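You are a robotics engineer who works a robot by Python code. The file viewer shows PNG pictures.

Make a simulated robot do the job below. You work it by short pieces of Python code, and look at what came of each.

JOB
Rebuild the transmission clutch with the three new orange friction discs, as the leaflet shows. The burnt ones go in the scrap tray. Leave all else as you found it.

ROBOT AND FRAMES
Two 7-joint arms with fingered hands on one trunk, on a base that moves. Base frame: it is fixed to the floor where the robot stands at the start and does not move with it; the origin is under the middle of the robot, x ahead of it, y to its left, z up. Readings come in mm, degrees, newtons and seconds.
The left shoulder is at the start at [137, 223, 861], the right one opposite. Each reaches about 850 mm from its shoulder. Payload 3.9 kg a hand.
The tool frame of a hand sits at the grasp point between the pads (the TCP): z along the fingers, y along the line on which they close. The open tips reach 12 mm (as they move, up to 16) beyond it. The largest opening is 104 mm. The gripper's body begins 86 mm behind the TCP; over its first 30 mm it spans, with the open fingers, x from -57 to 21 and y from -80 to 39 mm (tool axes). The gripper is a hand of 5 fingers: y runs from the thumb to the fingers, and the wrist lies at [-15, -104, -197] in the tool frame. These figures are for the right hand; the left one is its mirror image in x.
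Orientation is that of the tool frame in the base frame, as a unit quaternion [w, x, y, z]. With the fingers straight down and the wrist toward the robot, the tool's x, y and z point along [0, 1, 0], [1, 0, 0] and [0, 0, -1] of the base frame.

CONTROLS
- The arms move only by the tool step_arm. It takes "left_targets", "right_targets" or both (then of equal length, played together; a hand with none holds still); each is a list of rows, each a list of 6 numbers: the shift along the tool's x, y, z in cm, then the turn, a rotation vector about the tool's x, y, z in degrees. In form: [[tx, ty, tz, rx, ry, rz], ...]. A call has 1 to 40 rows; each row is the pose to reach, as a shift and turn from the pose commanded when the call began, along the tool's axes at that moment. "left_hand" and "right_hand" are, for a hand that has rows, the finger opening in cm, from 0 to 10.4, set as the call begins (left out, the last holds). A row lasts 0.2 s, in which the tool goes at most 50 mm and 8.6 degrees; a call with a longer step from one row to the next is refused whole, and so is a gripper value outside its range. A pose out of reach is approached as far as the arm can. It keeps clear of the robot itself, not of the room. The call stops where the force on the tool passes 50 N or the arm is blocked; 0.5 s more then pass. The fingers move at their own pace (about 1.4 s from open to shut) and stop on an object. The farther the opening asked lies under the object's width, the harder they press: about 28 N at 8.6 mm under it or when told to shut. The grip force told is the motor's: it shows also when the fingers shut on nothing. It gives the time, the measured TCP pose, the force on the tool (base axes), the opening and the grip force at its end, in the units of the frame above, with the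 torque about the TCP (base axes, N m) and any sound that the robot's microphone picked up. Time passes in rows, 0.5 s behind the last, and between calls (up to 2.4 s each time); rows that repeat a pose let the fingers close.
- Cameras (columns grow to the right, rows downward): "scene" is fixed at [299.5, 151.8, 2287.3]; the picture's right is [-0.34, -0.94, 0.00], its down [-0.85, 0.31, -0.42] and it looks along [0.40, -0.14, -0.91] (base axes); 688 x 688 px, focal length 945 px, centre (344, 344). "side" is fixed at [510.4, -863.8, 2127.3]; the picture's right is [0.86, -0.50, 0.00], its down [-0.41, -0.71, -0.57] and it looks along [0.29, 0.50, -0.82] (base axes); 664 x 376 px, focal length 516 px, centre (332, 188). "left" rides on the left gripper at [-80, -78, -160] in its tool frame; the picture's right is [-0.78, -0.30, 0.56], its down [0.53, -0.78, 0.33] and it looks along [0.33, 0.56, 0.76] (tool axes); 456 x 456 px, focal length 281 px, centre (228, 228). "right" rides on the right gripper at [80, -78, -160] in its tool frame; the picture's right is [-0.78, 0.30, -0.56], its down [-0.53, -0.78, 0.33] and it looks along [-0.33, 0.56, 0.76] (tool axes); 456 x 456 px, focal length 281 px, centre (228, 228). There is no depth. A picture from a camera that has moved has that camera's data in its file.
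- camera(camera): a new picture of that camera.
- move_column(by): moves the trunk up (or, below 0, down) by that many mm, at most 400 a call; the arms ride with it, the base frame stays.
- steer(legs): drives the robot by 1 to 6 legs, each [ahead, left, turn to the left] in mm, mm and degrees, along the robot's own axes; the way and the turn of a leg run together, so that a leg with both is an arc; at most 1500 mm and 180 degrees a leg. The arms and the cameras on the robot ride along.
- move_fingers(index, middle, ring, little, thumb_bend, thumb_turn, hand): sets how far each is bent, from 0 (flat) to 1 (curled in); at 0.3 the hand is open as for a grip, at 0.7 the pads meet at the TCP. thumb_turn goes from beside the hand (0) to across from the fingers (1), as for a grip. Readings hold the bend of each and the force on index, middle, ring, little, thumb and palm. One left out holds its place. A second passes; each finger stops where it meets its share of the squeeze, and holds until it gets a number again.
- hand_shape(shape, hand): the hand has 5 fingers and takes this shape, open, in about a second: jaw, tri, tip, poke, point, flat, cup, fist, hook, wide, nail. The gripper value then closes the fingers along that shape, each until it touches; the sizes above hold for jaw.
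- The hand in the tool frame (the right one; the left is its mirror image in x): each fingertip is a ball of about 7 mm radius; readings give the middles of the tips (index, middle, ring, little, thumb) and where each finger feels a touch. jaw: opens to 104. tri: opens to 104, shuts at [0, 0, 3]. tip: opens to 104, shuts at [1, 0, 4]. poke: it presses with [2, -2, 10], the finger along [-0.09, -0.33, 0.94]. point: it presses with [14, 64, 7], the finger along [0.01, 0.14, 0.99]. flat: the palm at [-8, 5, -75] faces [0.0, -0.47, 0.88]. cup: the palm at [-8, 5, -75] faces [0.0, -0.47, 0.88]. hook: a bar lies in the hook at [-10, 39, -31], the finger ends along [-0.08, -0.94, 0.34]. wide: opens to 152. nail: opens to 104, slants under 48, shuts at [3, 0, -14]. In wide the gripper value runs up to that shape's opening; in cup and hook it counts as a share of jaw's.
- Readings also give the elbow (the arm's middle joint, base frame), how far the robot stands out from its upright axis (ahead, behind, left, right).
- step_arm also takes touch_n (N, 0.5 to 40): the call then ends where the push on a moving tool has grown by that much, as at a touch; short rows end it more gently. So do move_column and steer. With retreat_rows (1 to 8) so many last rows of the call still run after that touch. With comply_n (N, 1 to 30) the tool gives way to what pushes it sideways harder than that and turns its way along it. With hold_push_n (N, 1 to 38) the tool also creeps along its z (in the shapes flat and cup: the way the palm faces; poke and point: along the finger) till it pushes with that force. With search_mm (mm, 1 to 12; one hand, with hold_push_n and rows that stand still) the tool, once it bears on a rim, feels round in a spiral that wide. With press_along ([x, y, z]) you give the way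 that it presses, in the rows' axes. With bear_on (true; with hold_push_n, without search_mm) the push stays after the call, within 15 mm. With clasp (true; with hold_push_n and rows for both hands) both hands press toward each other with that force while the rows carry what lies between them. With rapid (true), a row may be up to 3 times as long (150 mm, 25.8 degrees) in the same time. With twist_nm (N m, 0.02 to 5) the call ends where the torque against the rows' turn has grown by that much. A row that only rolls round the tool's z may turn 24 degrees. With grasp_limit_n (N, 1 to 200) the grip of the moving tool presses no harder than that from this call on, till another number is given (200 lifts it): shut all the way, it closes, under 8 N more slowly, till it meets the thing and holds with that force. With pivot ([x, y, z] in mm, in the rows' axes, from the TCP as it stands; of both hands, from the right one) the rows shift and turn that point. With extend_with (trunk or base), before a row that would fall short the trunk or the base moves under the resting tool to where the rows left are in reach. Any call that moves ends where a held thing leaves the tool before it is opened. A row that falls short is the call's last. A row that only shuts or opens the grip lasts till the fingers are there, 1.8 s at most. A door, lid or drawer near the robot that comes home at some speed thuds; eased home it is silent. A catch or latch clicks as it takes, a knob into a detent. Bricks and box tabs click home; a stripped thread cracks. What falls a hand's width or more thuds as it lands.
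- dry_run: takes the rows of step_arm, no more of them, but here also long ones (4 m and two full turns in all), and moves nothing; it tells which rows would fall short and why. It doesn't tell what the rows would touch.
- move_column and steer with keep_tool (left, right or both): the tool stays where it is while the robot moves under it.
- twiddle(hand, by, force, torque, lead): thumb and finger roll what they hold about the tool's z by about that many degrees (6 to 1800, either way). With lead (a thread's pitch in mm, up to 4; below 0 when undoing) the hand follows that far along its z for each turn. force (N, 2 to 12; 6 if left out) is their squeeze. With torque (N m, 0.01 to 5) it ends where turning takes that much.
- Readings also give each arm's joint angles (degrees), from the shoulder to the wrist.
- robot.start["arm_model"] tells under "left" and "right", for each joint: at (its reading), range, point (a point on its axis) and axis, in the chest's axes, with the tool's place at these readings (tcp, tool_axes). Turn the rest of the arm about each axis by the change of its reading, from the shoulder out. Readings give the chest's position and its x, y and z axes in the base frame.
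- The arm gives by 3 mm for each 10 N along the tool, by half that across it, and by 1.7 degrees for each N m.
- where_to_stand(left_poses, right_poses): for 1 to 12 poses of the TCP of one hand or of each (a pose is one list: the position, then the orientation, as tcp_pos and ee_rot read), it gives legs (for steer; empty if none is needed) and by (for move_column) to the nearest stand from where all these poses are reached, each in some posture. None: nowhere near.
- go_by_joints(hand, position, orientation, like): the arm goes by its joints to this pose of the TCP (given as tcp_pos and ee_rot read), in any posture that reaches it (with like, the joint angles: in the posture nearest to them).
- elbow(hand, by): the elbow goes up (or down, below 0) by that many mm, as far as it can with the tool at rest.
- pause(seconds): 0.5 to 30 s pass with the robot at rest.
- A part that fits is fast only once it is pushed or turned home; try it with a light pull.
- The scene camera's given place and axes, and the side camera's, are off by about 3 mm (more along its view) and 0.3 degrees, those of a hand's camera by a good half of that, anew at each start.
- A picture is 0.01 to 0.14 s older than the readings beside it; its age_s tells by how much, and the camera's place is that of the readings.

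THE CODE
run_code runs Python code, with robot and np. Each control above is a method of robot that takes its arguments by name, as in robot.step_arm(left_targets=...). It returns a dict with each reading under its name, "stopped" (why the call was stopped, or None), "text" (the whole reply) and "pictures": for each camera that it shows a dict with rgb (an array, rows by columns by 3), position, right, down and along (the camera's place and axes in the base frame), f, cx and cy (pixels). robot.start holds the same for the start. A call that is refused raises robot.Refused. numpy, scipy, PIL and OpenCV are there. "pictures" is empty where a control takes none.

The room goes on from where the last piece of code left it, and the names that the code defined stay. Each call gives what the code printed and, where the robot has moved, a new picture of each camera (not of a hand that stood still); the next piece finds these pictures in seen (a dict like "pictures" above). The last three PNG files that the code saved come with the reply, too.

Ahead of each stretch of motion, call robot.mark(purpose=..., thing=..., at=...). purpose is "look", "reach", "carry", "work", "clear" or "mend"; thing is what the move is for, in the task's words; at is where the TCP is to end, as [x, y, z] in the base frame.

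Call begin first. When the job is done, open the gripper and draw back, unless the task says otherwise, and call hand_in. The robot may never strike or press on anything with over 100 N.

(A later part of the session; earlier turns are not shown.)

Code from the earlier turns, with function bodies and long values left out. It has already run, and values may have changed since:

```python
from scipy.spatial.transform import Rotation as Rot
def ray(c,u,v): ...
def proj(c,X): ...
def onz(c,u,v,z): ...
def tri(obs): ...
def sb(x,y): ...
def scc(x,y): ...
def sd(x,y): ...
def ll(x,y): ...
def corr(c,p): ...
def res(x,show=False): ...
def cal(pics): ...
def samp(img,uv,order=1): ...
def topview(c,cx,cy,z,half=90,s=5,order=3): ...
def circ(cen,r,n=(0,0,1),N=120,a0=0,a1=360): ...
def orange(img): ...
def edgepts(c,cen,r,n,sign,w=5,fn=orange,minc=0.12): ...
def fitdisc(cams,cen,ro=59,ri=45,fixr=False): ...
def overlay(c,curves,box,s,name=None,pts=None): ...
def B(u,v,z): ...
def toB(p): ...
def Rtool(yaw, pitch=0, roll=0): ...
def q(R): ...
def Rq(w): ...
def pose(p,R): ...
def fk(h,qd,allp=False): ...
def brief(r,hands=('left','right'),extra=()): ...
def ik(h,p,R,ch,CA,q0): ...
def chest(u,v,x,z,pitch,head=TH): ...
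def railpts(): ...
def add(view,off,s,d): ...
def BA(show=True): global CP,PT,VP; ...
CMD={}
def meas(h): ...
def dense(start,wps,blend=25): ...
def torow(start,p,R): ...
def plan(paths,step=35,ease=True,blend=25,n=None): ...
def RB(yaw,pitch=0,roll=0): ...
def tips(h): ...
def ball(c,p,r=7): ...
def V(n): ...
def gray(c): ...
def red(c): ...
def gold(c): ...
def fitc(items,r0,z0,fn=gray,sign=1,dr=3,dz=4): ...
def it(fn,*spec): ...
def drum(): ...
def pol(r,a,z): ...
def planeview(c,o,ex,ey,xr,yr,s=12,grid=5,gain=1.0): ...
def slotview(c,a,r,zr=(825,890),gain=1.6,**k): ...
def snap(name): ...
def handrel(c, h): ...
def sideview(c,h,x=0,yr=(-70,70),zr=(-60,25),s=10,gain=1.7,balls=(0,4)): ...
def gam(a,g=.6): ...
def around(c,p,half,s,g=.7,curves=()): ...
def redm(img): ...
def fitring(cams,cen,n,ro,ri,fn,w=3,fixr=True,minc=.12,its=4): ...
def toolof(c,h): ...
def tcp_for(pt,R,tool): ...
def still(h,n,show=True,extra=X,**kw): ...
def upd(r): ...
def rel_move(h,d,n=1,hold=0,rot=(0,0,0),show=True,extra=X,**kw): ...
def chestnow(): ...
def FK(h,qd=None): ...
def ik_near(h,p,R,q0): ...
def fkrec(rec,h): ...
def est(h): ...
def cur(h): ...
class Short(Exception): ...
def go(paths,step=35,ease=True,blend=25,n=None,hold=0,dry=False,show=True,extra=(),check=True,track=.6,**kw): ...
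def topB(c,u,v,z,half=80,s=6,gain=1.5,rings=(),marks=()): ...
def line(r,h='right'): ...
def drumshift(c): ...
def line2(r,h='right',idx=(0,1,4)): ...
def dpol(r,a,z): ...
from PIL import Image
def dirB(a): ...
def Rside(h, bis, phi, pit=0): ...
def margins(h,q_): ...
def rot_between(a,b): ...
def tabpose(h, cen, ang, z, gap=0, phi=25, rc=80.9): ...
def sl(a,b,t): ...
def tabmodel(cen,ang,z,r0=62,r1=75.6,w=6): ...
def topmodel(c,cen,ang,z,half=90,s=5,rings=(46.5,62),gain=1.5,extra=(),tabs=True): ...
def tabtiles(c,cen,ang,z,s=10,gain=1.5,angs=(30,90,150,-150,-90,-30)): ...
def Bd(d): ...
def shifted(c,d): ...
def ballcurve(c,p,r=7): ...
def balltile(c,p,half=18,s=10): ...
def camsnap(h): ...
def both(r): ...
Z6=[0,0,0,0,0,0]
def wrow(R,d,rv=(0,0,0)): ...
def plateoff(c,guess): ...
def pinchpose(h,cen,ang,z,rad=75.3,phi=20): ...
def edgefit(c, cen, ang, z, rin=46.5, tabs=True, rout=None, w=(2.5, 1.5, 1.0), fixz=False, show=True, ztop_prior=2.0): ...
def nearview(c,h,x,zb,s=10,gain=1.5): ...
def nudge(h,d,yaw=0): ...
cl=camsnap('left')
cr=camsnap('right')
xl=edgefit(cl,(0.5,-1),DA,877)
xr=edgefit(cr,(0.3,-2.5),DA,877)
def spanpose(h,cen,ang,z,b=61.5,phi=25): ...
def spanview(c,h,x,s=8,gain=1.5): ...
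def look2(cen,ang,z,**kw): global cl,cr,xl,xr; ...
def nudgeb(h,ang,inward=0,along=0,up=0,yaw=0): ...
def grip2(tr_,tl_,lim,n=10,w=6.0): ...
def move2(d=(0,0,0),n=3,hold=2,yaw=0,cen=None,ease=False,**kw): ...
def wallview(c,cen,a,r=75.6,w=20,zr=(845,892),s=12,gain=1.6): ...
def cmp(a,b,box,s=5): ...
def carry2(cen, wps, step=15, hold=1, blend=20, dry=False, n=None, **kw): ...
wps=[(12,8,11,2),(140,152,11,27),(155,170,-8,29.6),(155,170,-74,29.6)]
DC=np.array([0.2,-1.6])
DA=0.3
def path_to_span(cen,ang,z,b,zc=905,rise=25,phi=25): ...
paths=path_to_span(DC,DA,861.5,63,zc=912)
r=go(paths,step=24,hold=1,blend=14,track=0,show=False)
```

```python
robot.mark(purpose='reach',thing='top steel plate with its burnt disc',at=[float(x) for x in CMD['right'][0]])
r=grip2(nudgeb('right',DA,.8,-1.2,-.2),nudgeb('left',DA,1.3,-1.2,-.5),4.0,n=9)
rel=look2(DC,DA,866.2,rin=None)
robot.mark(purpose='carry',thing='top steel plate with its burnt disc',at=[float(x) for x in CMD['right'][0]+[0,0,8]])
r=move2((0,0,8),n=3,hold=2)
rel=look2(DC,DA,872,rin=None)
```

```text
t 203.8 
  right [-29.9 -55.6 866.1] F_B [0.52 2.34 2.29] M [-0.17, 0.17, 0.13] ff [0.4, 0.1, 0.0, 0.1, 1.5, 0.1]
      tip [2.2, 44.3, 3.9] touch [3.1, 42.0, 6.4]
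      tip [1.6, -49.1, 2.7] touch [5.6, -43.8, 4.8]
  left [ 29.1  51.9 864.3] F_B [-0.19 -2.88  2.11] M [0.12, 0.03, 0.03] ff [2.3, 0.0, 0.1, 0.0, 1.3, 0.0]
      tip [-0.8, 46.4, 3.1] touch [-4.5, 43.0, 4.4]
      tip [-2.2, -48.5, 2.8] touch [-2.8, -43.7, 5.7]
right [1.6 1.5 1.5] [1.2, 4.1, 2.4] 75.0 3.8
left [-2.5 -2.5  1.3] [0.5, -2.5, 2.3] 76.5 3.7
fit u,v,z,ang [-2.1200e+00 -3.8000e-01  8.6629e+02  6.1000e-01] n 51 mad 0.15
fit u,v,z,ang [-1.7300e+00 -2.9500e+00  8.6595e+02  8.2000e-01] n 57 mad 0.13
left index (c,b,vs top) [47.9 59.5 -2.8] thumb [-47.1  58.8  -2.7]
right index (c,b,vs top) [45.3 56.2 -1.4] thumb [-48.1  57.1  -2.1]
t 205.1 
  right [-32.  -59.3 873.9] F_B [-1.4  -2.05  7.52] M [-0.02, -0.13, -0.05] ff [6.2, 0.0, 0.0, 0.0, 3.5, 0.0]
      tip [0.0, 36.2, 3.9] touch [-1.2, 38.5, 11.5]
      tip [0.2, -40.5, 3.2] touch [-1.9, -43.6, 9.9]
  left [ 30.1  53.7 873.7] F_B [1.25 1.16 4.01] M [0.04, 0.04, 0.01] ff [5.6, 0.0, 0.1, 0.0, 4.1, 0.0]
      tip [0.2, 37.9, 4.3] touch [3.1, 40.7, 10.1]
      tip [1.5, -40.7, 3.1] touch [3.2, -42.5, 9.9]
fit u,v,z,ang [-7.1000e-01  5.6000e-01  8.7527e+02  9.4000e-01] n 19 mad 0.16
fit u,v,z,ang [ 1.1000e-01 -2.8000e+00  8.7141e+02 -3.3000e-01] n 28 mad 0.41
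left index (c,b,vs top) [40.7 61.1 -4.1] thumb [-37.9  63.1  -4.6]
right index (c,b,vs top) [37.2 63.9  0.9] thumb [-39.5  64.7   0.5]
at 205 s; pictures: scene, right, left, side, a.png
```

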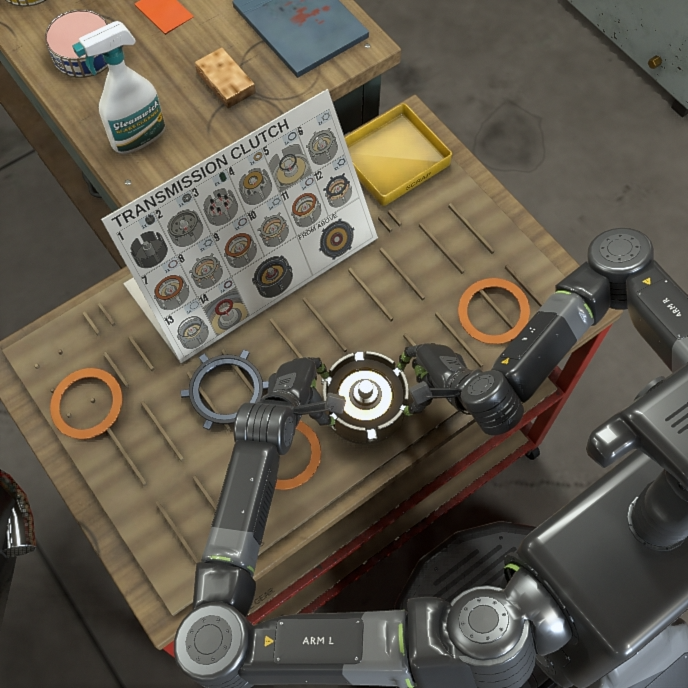

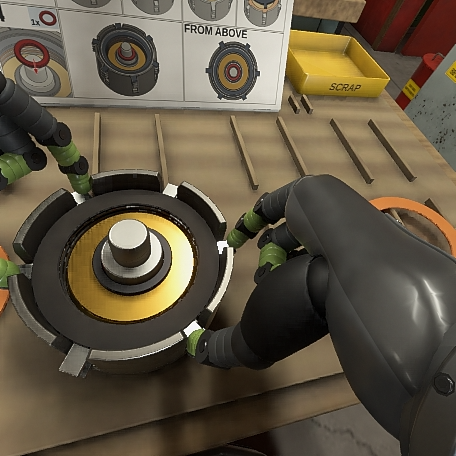

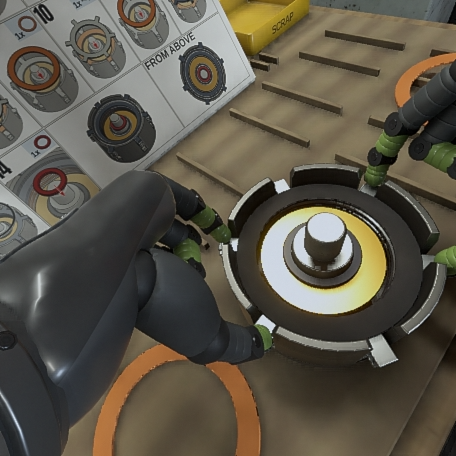

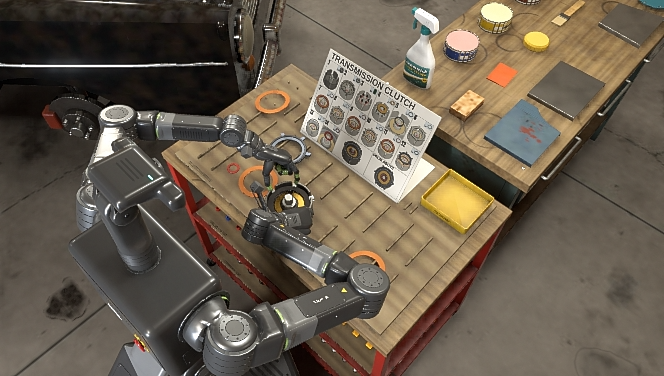

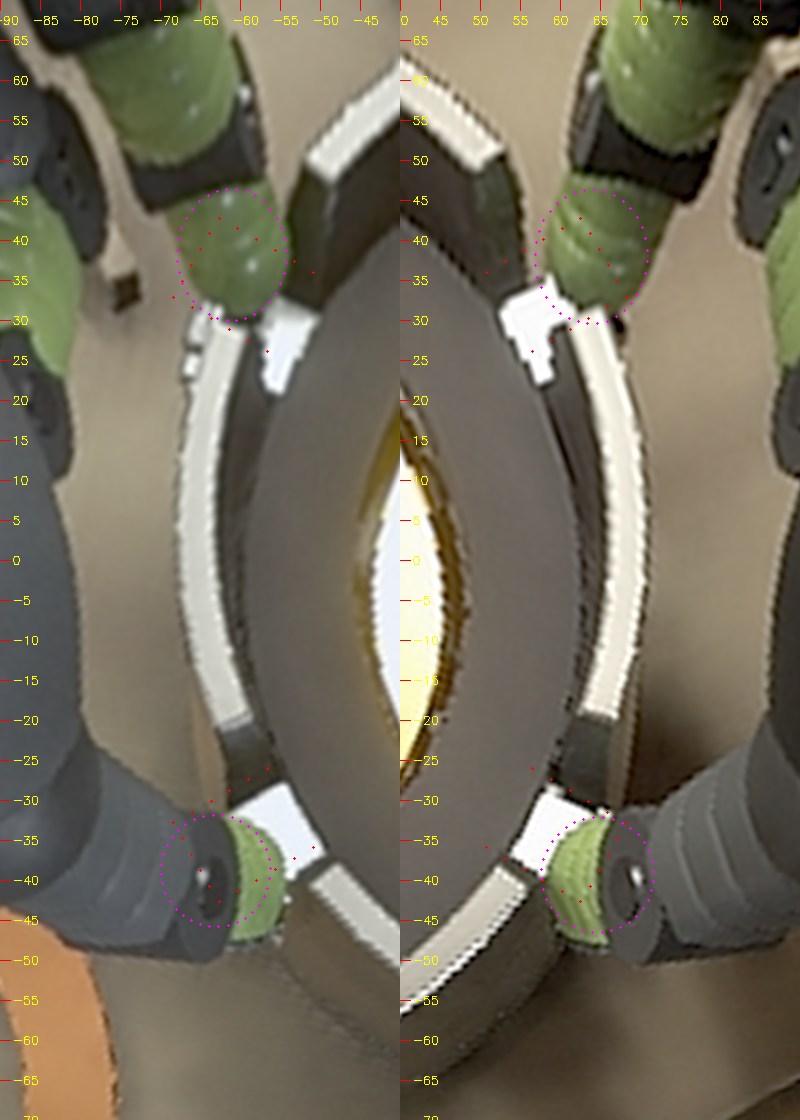

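```python
robot.mark(purpose='mend',thing='top steel plate with its burnt disc',at=[float(x) for x in CMD['right'][0]-[0,0,10.7]])
tr_=nudgeb('right',DA,-.3,0,-10.7);tl_=nudgeb('left',DA,-.3,0,-10.7)
rows={h:[Z6,Z6]+[torow(CMD[h],CMD[h][0]+(t[0]-CMD[h][0])*k,t[1]) for k in(.4,.8,1,1)] for h,t in(('right',tr_),('left',tl_))}
r=upd(robot.step_arm(right_targets=rows['right'],left_targets=rows['left'],right_hand=9.8,left_hand=9.8));both(r)
CMD['right']=tr_;CMD['left']=tl_
rel=look2(DC,DA,866.2,rin=None)
```

```text
t 208.1 
  right [-31.2 -58.2 862.4] F_B [-1.49  0.96 -0.2 ] M [-0.02, -0.01, -0.01] ff [0.0, 0.0, 0.0, 0.0, 0.1, 0.1]
      tip [-0.2, 55.9, 2.9] touch None
      tip [-0.4, -56.0, 2.2] touch None
  left [ 29.7  54.1 861.4] F_B [-0.35 -0.84  0.4 ] M [0.0, 0.04, -0.01] ff [0.0, 0.0, 0.0, 0.0, 0.0, 0.1]
      tip [-0.2, 55.3, 2.9] touch None
      tip [-0.3, -56.6, 1.7] touch None
fit u,v,z,ang [-5.1000e-01 -1.7000e-01  8.6675e+02  2.2000e+00] n 47 mad 0.17
fit u,v,z,ang [ -0.9   -3.08 867.09   2.46] n 54 mad 0.12
left index (c,b,vs top) [58.4 59.8 -5.1] thumb [-53.5  63.5  -5.3]
right index (c,b,vs top) [55.1 65.1 -5.3] thumb [-56.7  61.   -5.5]
at 208 s; pictures: scene, right, left, side, a.png
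```

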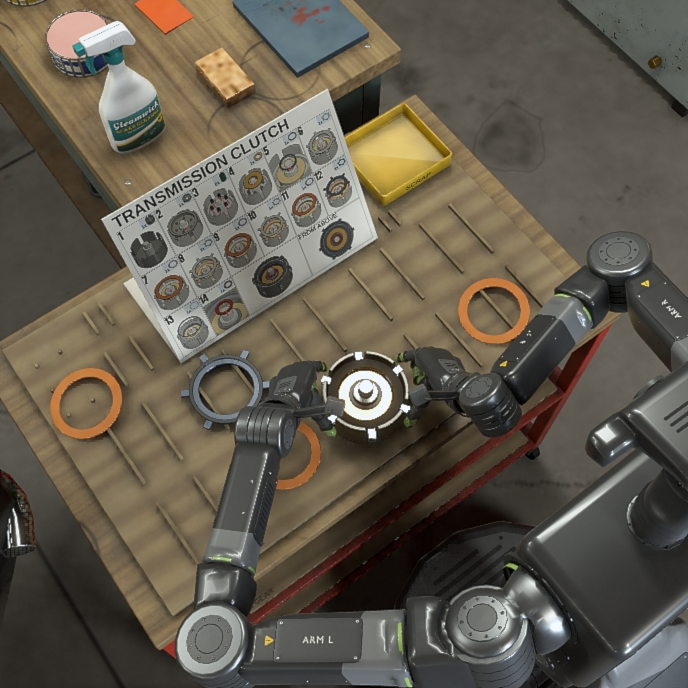

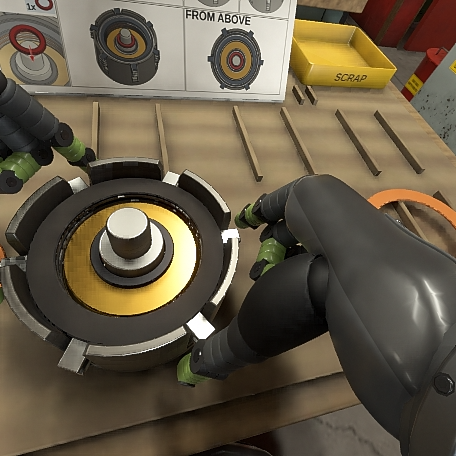

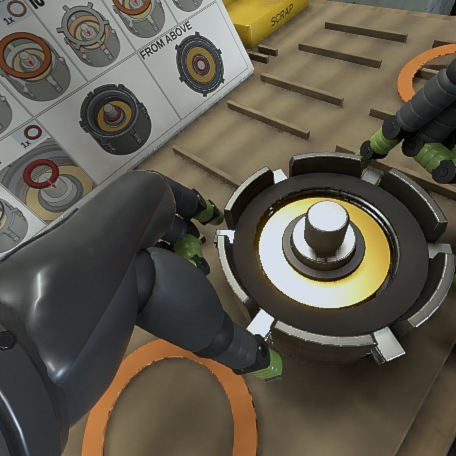

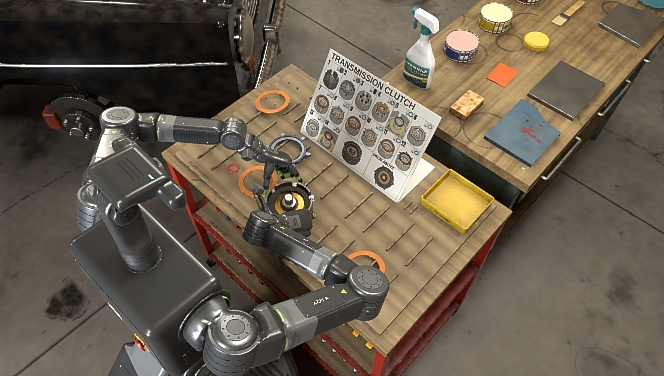

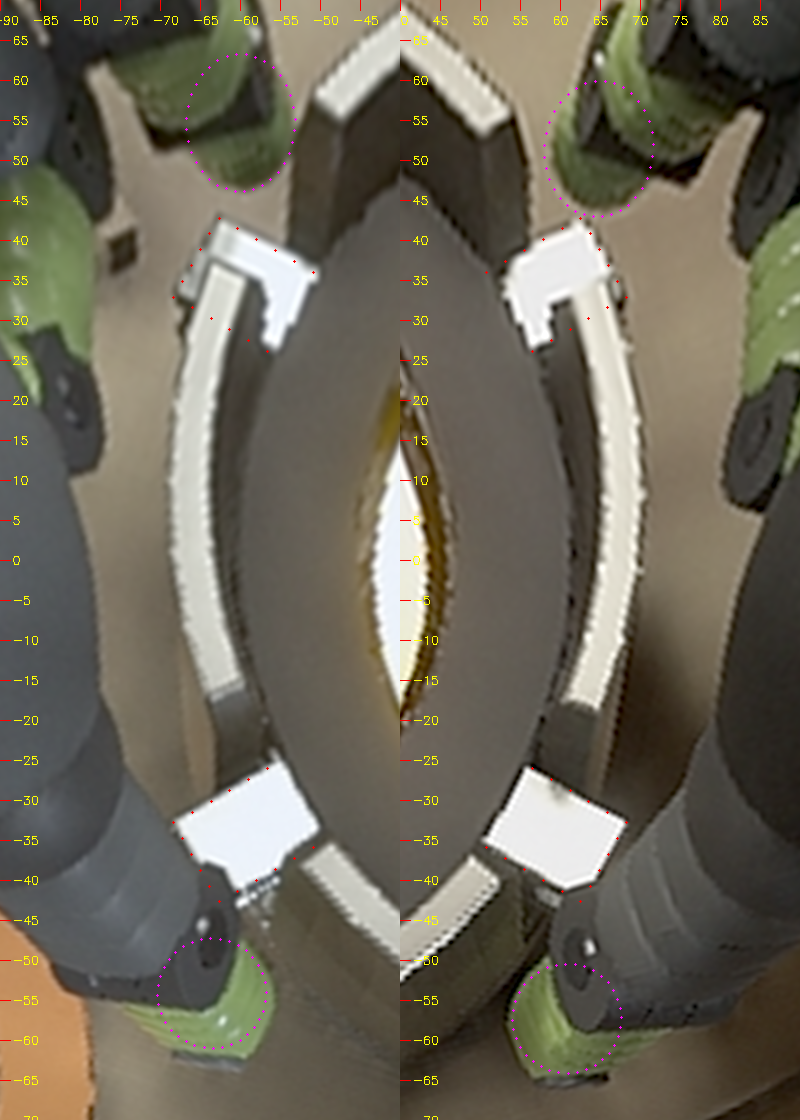

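```python
def correct(rel,ang,b=61.5,zrel=-6.3):
    out={}
    for h,(i,t) in zip(('left','right'),rel):
        sg=1 if h=='right' else -1
        yaw=sg*np.degrees(np.arctan2(i[1]-t[1],i[0]-t[0]))
        out[h]=nudgeb(h,ang,(i[1]+t[1])/2-b,-(i[0]+t[0])/2,zrel-(i[2]+t[2])/2,yaw*.8)
        print(h,'in %.1f along %.1f up %.1f yaw %.1f'%((i[1]+t[1])/2-b,-(i[0]+t[0])/2,zrel-(i[2]+t[2])/2,yaw))
    return out['right'],out['left']
DA=2.3
robot.mark(purpose='reach',thing='top steel plate with its burnt disc',at=[float(x) for x in CMD['right'][0]])
r=grip2(*correct(rel,DA,61.8,-6.3),6.0,n=9)
rel=look2(DC,DA,866.5,rin=None)
r=upd(robot.pause(seconds=.6));both(r);print(r['right_contact_force'],r['left_contact_force'],r['right_bend'],r['left_bend'])
rel=look2(DC,DA,866.5,rin=None)
```

```text
left in -0.1 along -2.4 up -1.1 yaw 1.9
right in 1.2 along 0.8 up -0.9 yaw 2.1
t 210.1 
  right [-30.7 -57.4 861.3] F_B [ 0.75 -0.2   0.43] M [0.04, 0.01, -0.04] ff [4.7, 0.0, 0.0, 0.1, 3.7, 0.0]
      tip [0.9, 47.7, 4.9] touch [0.2, 44.1, 3.2]
      tip [0.0, -47.2, 3.5] touch [-1.1, -41.7, 1.3]
  left [ 27.5  55.3 860.7] F_B [ 0.02 -0.72  0.43] M [-0.03, -0.01, -0.01] ff [4.4, 0.0, 0.0, 0.0, 4.1, 0.0]
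      tip [0.2, 45.8, 5.4] touch [-0.2, 42.9, -0.1]
      tip [1.1, -48.2, 3.5] touch [-0.3, -42.8, 1.9]
right [ 0.8 -1.3 -0.1] [1.3, -1.0, -0.3] 87.1 5.7
left [-0.3 -1.1  0.6] [-0.6, -0.8, 1.1] 86.4 5.9
fit u,v,z,ang [-4.8000e-01 -2.1200e+00  8.6686e+02  2.6700e+00] n 44 mad 0.12
fit u,v,z,ang [ -1.03  -3.08 866.34   2.74] n 52 mad 0.19
left index (c,b,vs top) [ 46.5  60.3 -10. ] thumb [-47.5  63.   -9.6]
right index (c,b,vs top) [46.7 60.1 -7.7] thumb [-48.2  59.5  -7.4]
t 210.7 
  right [-30.7 -57.4 861.3] F_B [ 0.85 -0.42  0.81] M [0.02, 0.01, -0.03] ff [4.7, 0.0, 0.0, 0.0, 3.9, 0.1]
      tip [0.9, 47.7, 4.9] touch [0.2, 43.6, 3.2]
      tip [0.0, -47.2, 3.5] touch [-1.2, -42.3, 0.8]
  left [ 27.6  55.4 860.7] F_B [-0.49 -0.91  0.2 ] M [-0.04, -0.02, -0.07] ff [4.5, 0.1, 0.0, 0.0, 4.1, 0.0]
      tip [0.2, 45.8, 5.4] touch [0.2, 43.3, 0.4]
      tip [1.1, -48.2, 3.5] touch [-0.5, -43.1, 1.8]
[0.8, -0.7, 0.5] [-0.6, -0.9, 0.1] [0.38, 1.0, 1.0, 1.0, 0.37, 0.98] [0.39, 1.0, 1.0, 1.0, 0.36, 0.99]
fit u,v,z,ang [-4.8000e-01 -2.1800e+00  8.6676e+02  2.6800e+00] n 44 mad 0.1
fit u,v,z,ang [ -1.04  -3.02 866.38   2.79] n 53 mad 0.17
left index (c,b,vs top) [46.5 60.3 -9.9] thumb [-47.5  63.1  -9.5]
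right index (c,b,vs top) [46.7 60.2 -7.7] thumb [-48.2  59.5  -7.5]
at 211 s; pictures: scene, right, left, side, a.png
```

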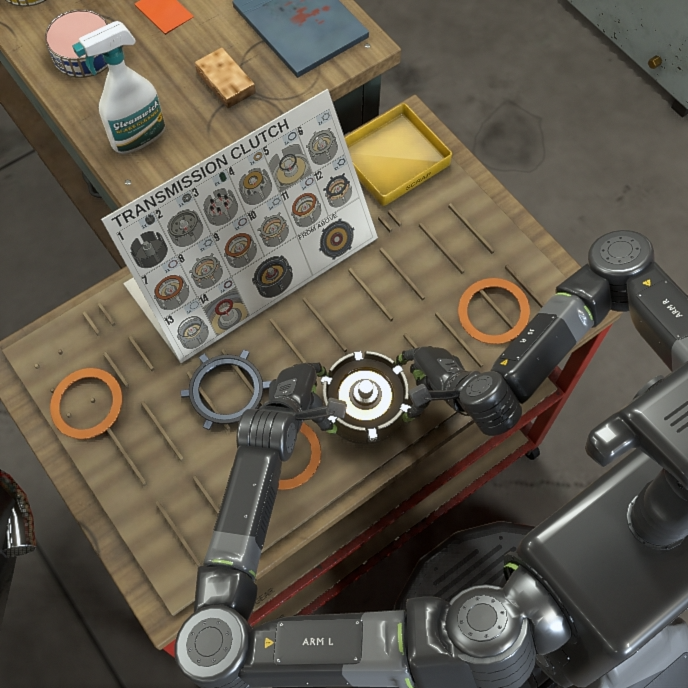

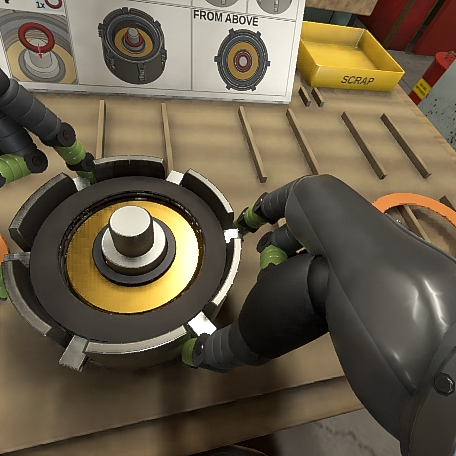

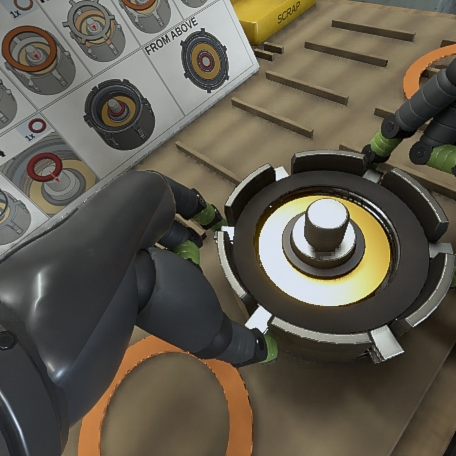

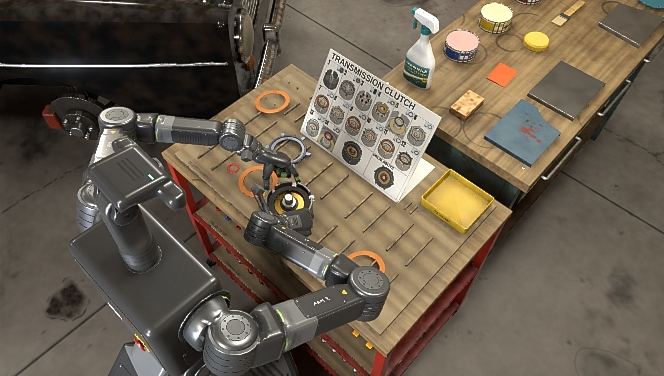

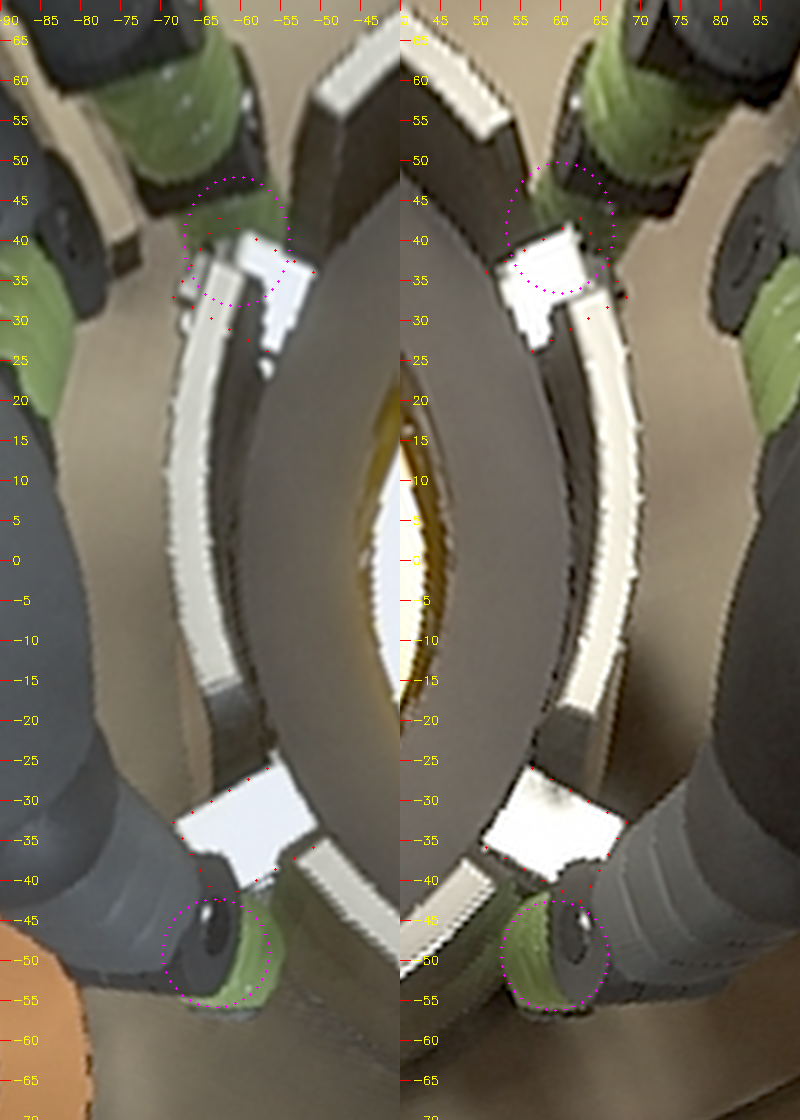

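```python
robot.mark(purpose='carry',thing='top steel plate with its burnt disc',at=[float(x) for x in CMD['right'][0]+[0,0,7]])
r=move2((0,0,7),n=3,hold=3)
rel=look2((-.7,-2.5),2.7,872,rin=None,w=(3,2,1))
a,_=around(cl,B(-20,0,870),105,4);b,_=around(cr,B(-20,0,870),105,4)
Image.fromarray(np.hstack([a,b])).save('/tmp/d.png')
```

```text
t 212.2 
  right [-30.8 -58.3 867.2] F_B [-0.1   0.24 -1.13] M [-0.01, 0.02, 0.0] ff [2.9, 0.0, 0.1, 0.0, 2.9, 0.0]
      tip [0.0, 45.0, 5.3] touch [1.1, 42.8, 3.6]
      tip [0.1, -45.6, 3.3] touch [0.2, -43.4, -0.3]
  left [ 28.1  54.1 867.5] F_B [ 0.41 -1.47 -1.52] M [-0.03, -0.01, -0.08] ff [5.0, 0.0, 0.0, 0.0, 3.3, 0.1]
      tip [-1.2, 43.7, 3.9] touch [-1.1, 42.6, 0.6]
      tip [-0.1, -46.4, 4.0] touch [-1.6, -42.9, 0.6]
fit u,v,z,ang [-6.8000e-01  2.0000e-01  8.7211e+02  2.5900e+00] n 45 mad 0.1
fit u,v,z,ang [ -2.04  -4.11 869.87   2.79] n 48 mad 0.24
left index (c,b,vs top) [45.5 59.9 -5.3] thumb [-44.5  61.7  -7.1]
right index (c,b,vs top) [44.9 61.  -7.2] thumb [-45.7  59.8  -5.9]
at 212 s; pictures: scene, right, left, side, a.png, d.png
```

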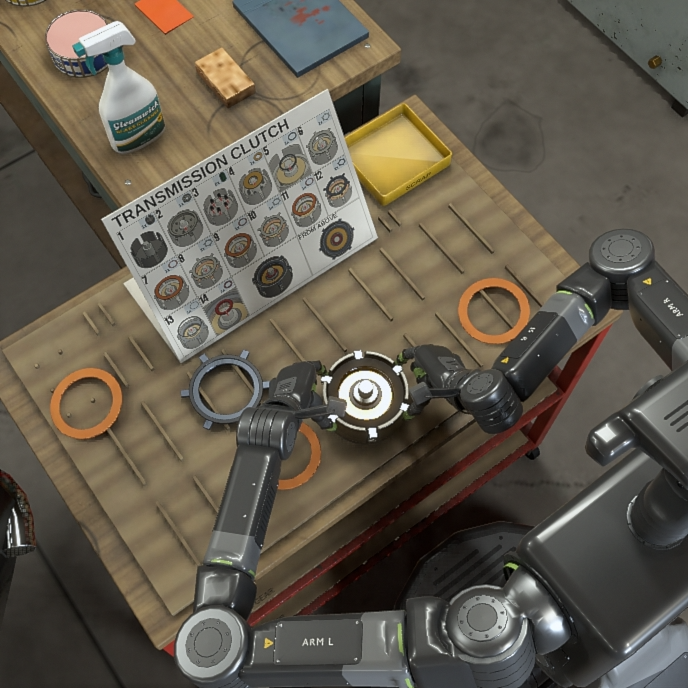

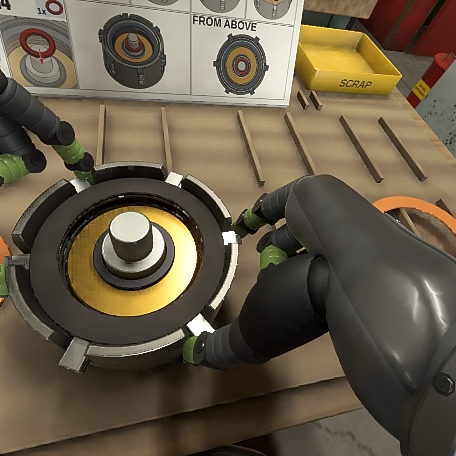

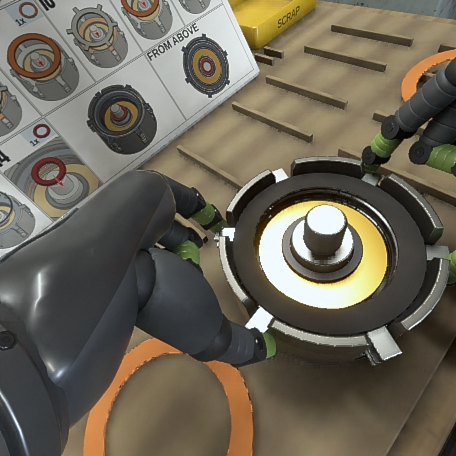

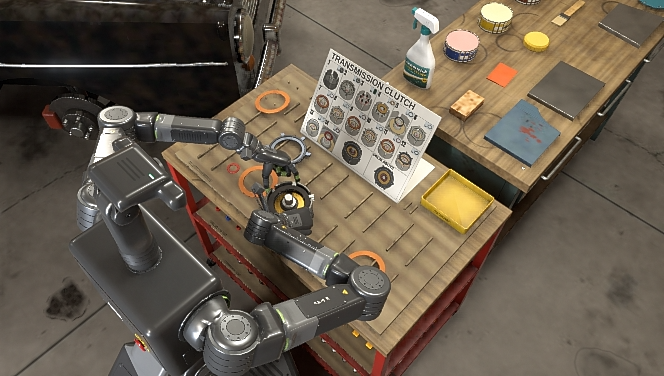

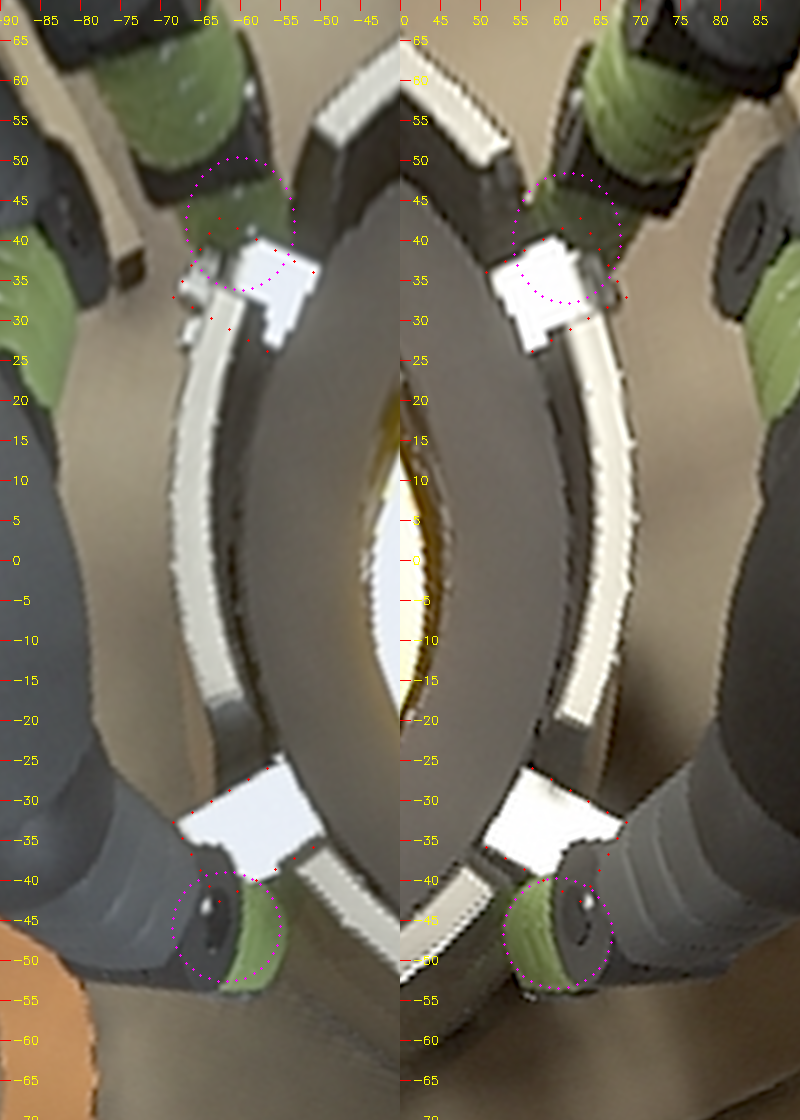

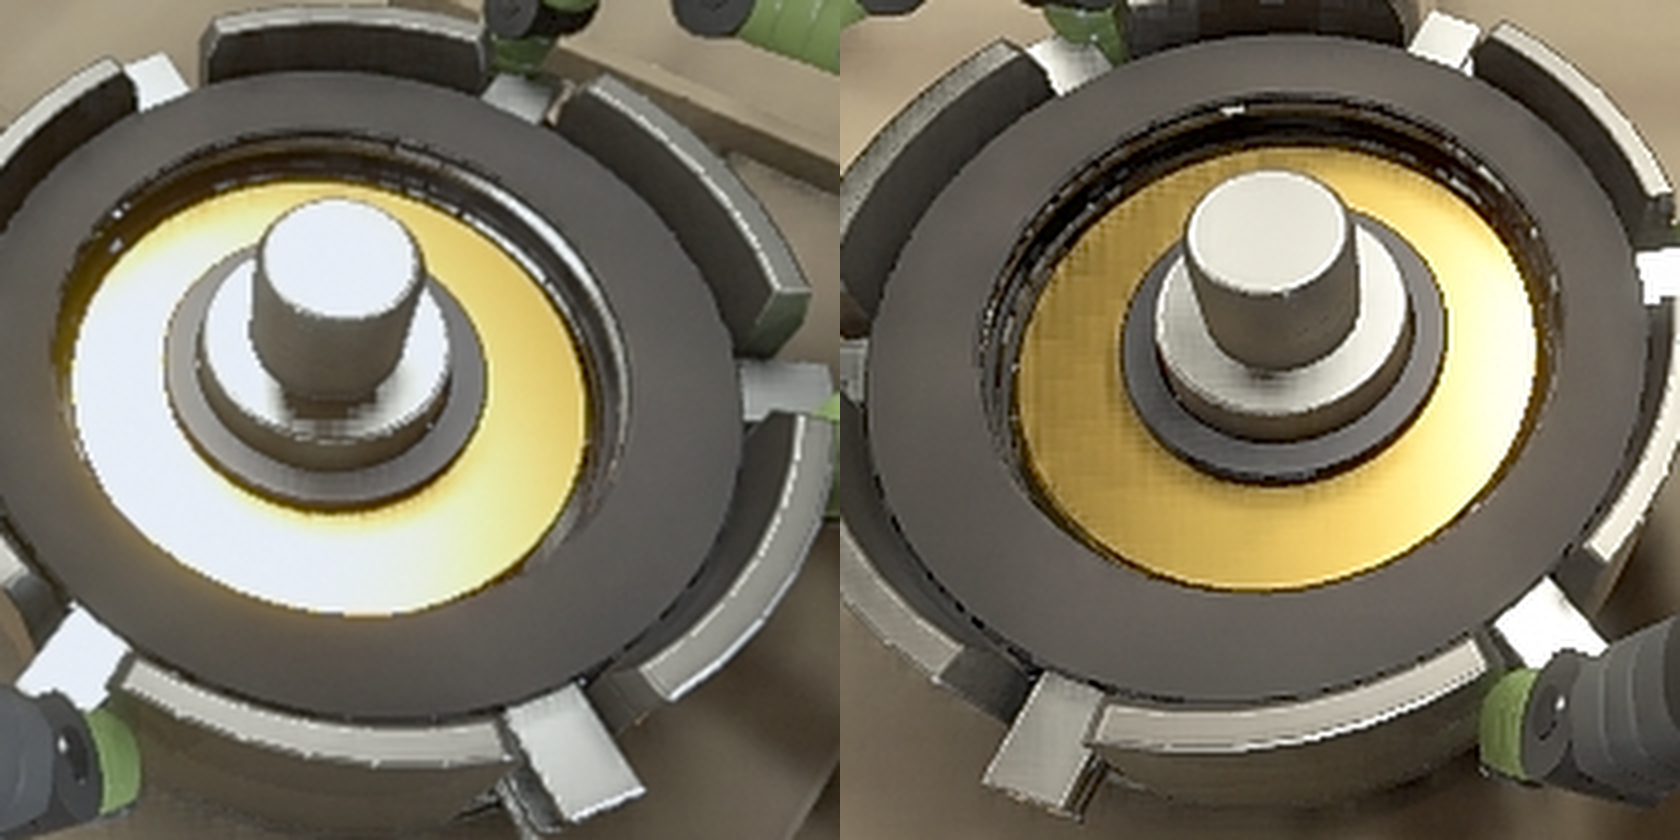

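```python
r=move2((0,0,26),n=8,hold=2,ease=True)
rel=look2((-1,-2.5),2.7,897,rin=None,w=(3,2,1))
```

```text
t 214.1 stopped in row 8 (right hand): the held thing left the tool; the commanded pose is now the measured one
  right [-31.4 -58.7 889.8] F_B [ 0.09 -0.76 -0.8 ] M [0.02, 0.02, -0.03] ff [0.1, 0.0, 0.0, 0.0, 0.0, 0.0]
      tip [-0.6, 39.3, 6.0] touch None
      tip [0.6, -40.0, 4.8] touch None
  left [ 27.6  54.7 889.5] F_B [-0.05 -0.51 -0.1 ] M [-0.01, -0.01, 0.0] ff [0.1, 0.0, 0.1, 0.0, 0.6, 0.0]
      tip [-1.6, 28.1, 3.9] touch None
      tip [-1.1, -29.3, 3.3] touch [3.2, -24.8, 7.0]
fit u,v,z,ang [ 6.0000e-02 -2.3400e+00  8.9777e+02  2.3000e+00] n 20 mad 0.17
fit u,v,z,ang [ 6.3000e-01 -3.2100e+00  8.9622e+02  2.2000e+00] n 24 mad 0.43
left index (c,b,vs top) [ 27.3  58.1 -10.1] thumb [-30.1  59.1 -10.4]
right index (c,b,vs top) [ 36.7  63.1 -11.1] thumb [-42.6  61.8  -9.9]
at 214 s; pictures: scene, right, left, side, a.png
```

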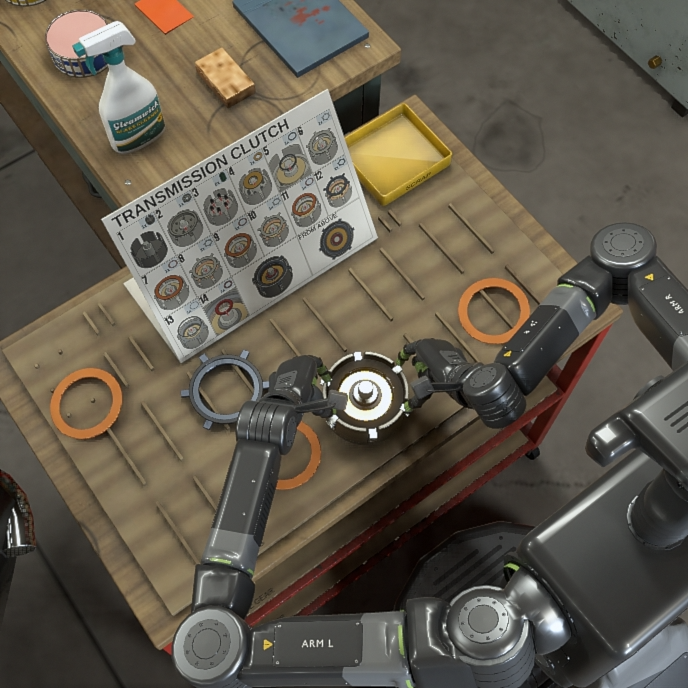

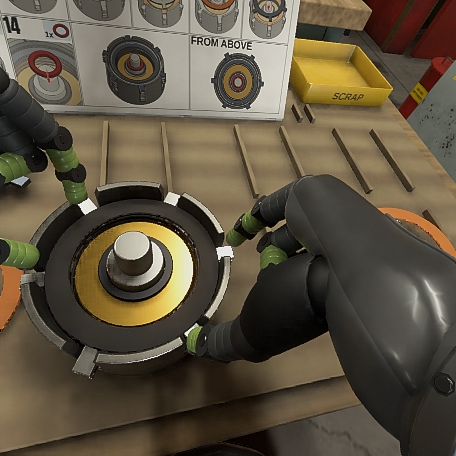

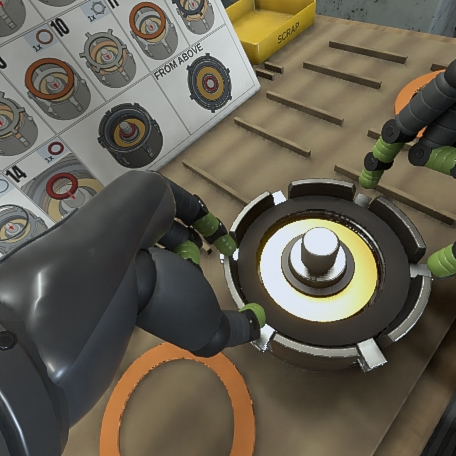

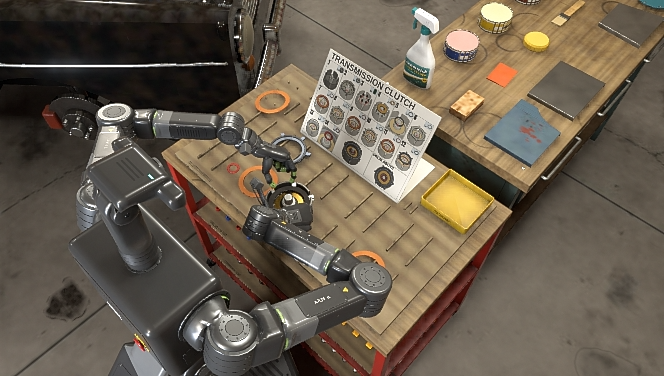

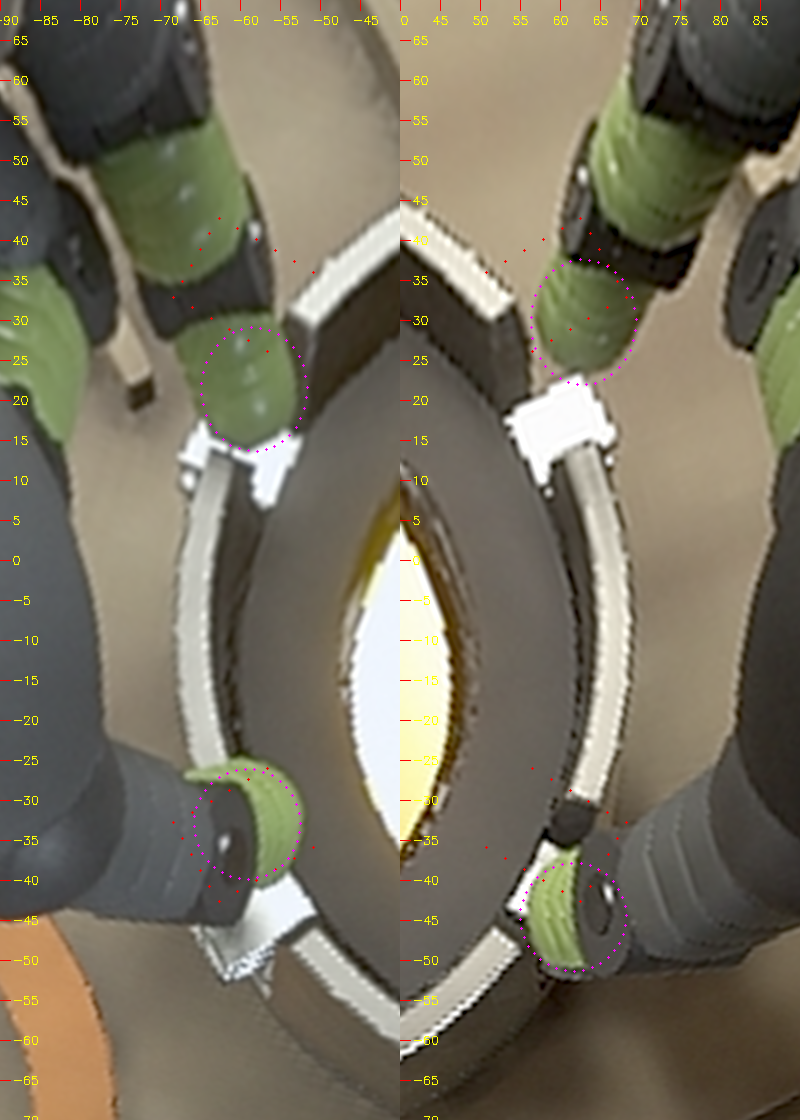

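```python
for h in('right','left'): CMD[h]=(est(h)[0],CMD[h][1])
cl=camsnap('left');cr=camsnap('right')
xl=edgefit(cl,(-.5,-1),2.5,866.4,rin=None,w=(3,2,1));xr=edgefit(cr,(-1,-3),2.5,866.4,rin=None,w=(3,2,1))
Image.fromarray(np.hstack([topmodel(cl,xl[:2],xl[3],xl[2],rings=()),topmodel(cr,xr[:2],xr[3],xr[2],rings=())])).save('/tmp/c.png')
TIPS={'right':(np.array([0.3,40.7,4.0]),np.array([0,-40.7,3.2])),'left':(np.array([-.3,41,4.2]),np.array([0,-41,2.8]))}
OFF={'right':Bd([0,-.9,0]),'left':Bd([0,.9,0])}
DC=(xl[:2]+xr[:2])/2;DA=(xl[3]+xr[3])/2;print(DC,DA)
paths={}
for h in('right','left'):
    p,R=spanpose(h,DC,DA,861.5,76,30);p0,R0=CMD[h]
    paths[h]=[(np.r_[p[:2],p0[2]+3],R),(p,R)]
print(go(paths,dry=True,n=7))
```

```text
Traceback (most recent call last):
  File "code111", line 2, in <module>
    for h in('right','left'): CMD[h]=(est(h)[0],CMD[h][1])
                                                ~~~^^^
KeyError: 'right'
at 214 s; pictures: none, as the robot has not moved
```

```python
for h in('right','left'): CMD[h]=est(h)
cl=camsnap('left');cr=camsnap('right')
xl=edgefit(cl,(-.5,-1),2.5,866.4,rin=None,w=(3,2,1));xr=edgefit(cr,(-1,-3),2.5,866.4,rin=None,w=(3,2,1))
Image.fromarray(np.hstack([topmodel(cl,xl[:2],xl[3],xl[2],rings=()),topmodel(cr,xr[:2],xr[3],xr[2],rings=())])).save('/tmp/c.png')
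TIPS={'right':(np.array([0.3,40.7,4.0]),np.array([0,-40.7,3.2])),'left':(np.array([-.3,41,4.2]),np.array([0,-41,2.8]))}
OFF={'right':Bd([0,-.9,0]),'left':Bd([0,.9,0])}
DC=(xl[:2]+xr[:2])/2;DA=(xl[3]+xr[3])/2;print(DC,DA)
paths={}
for h in('right','left'):
    p,R=spanpose(h,DC,DA,861.5,76,30);p0,R0=CMD[h]
    paths[h]=[(np.r_[p[:2],p0[2]+3],R),(p,R)]
print(go(paths,dry=True,n=7))
```

```text
fit u,v,z,ang [-4.900e-01 -3.700e-01  8.671e+02  3.320e+00] n 51 mad 0.16
fit u,v,z,ang [ -2.04  -3.05 866.83   3.53] n 55 mad 0.16
[-1.26225941 -1.71124611] 3.4222728489725345
every row is in reach
True
at 215 s; pictures: scene, right, left, side, c.png
```

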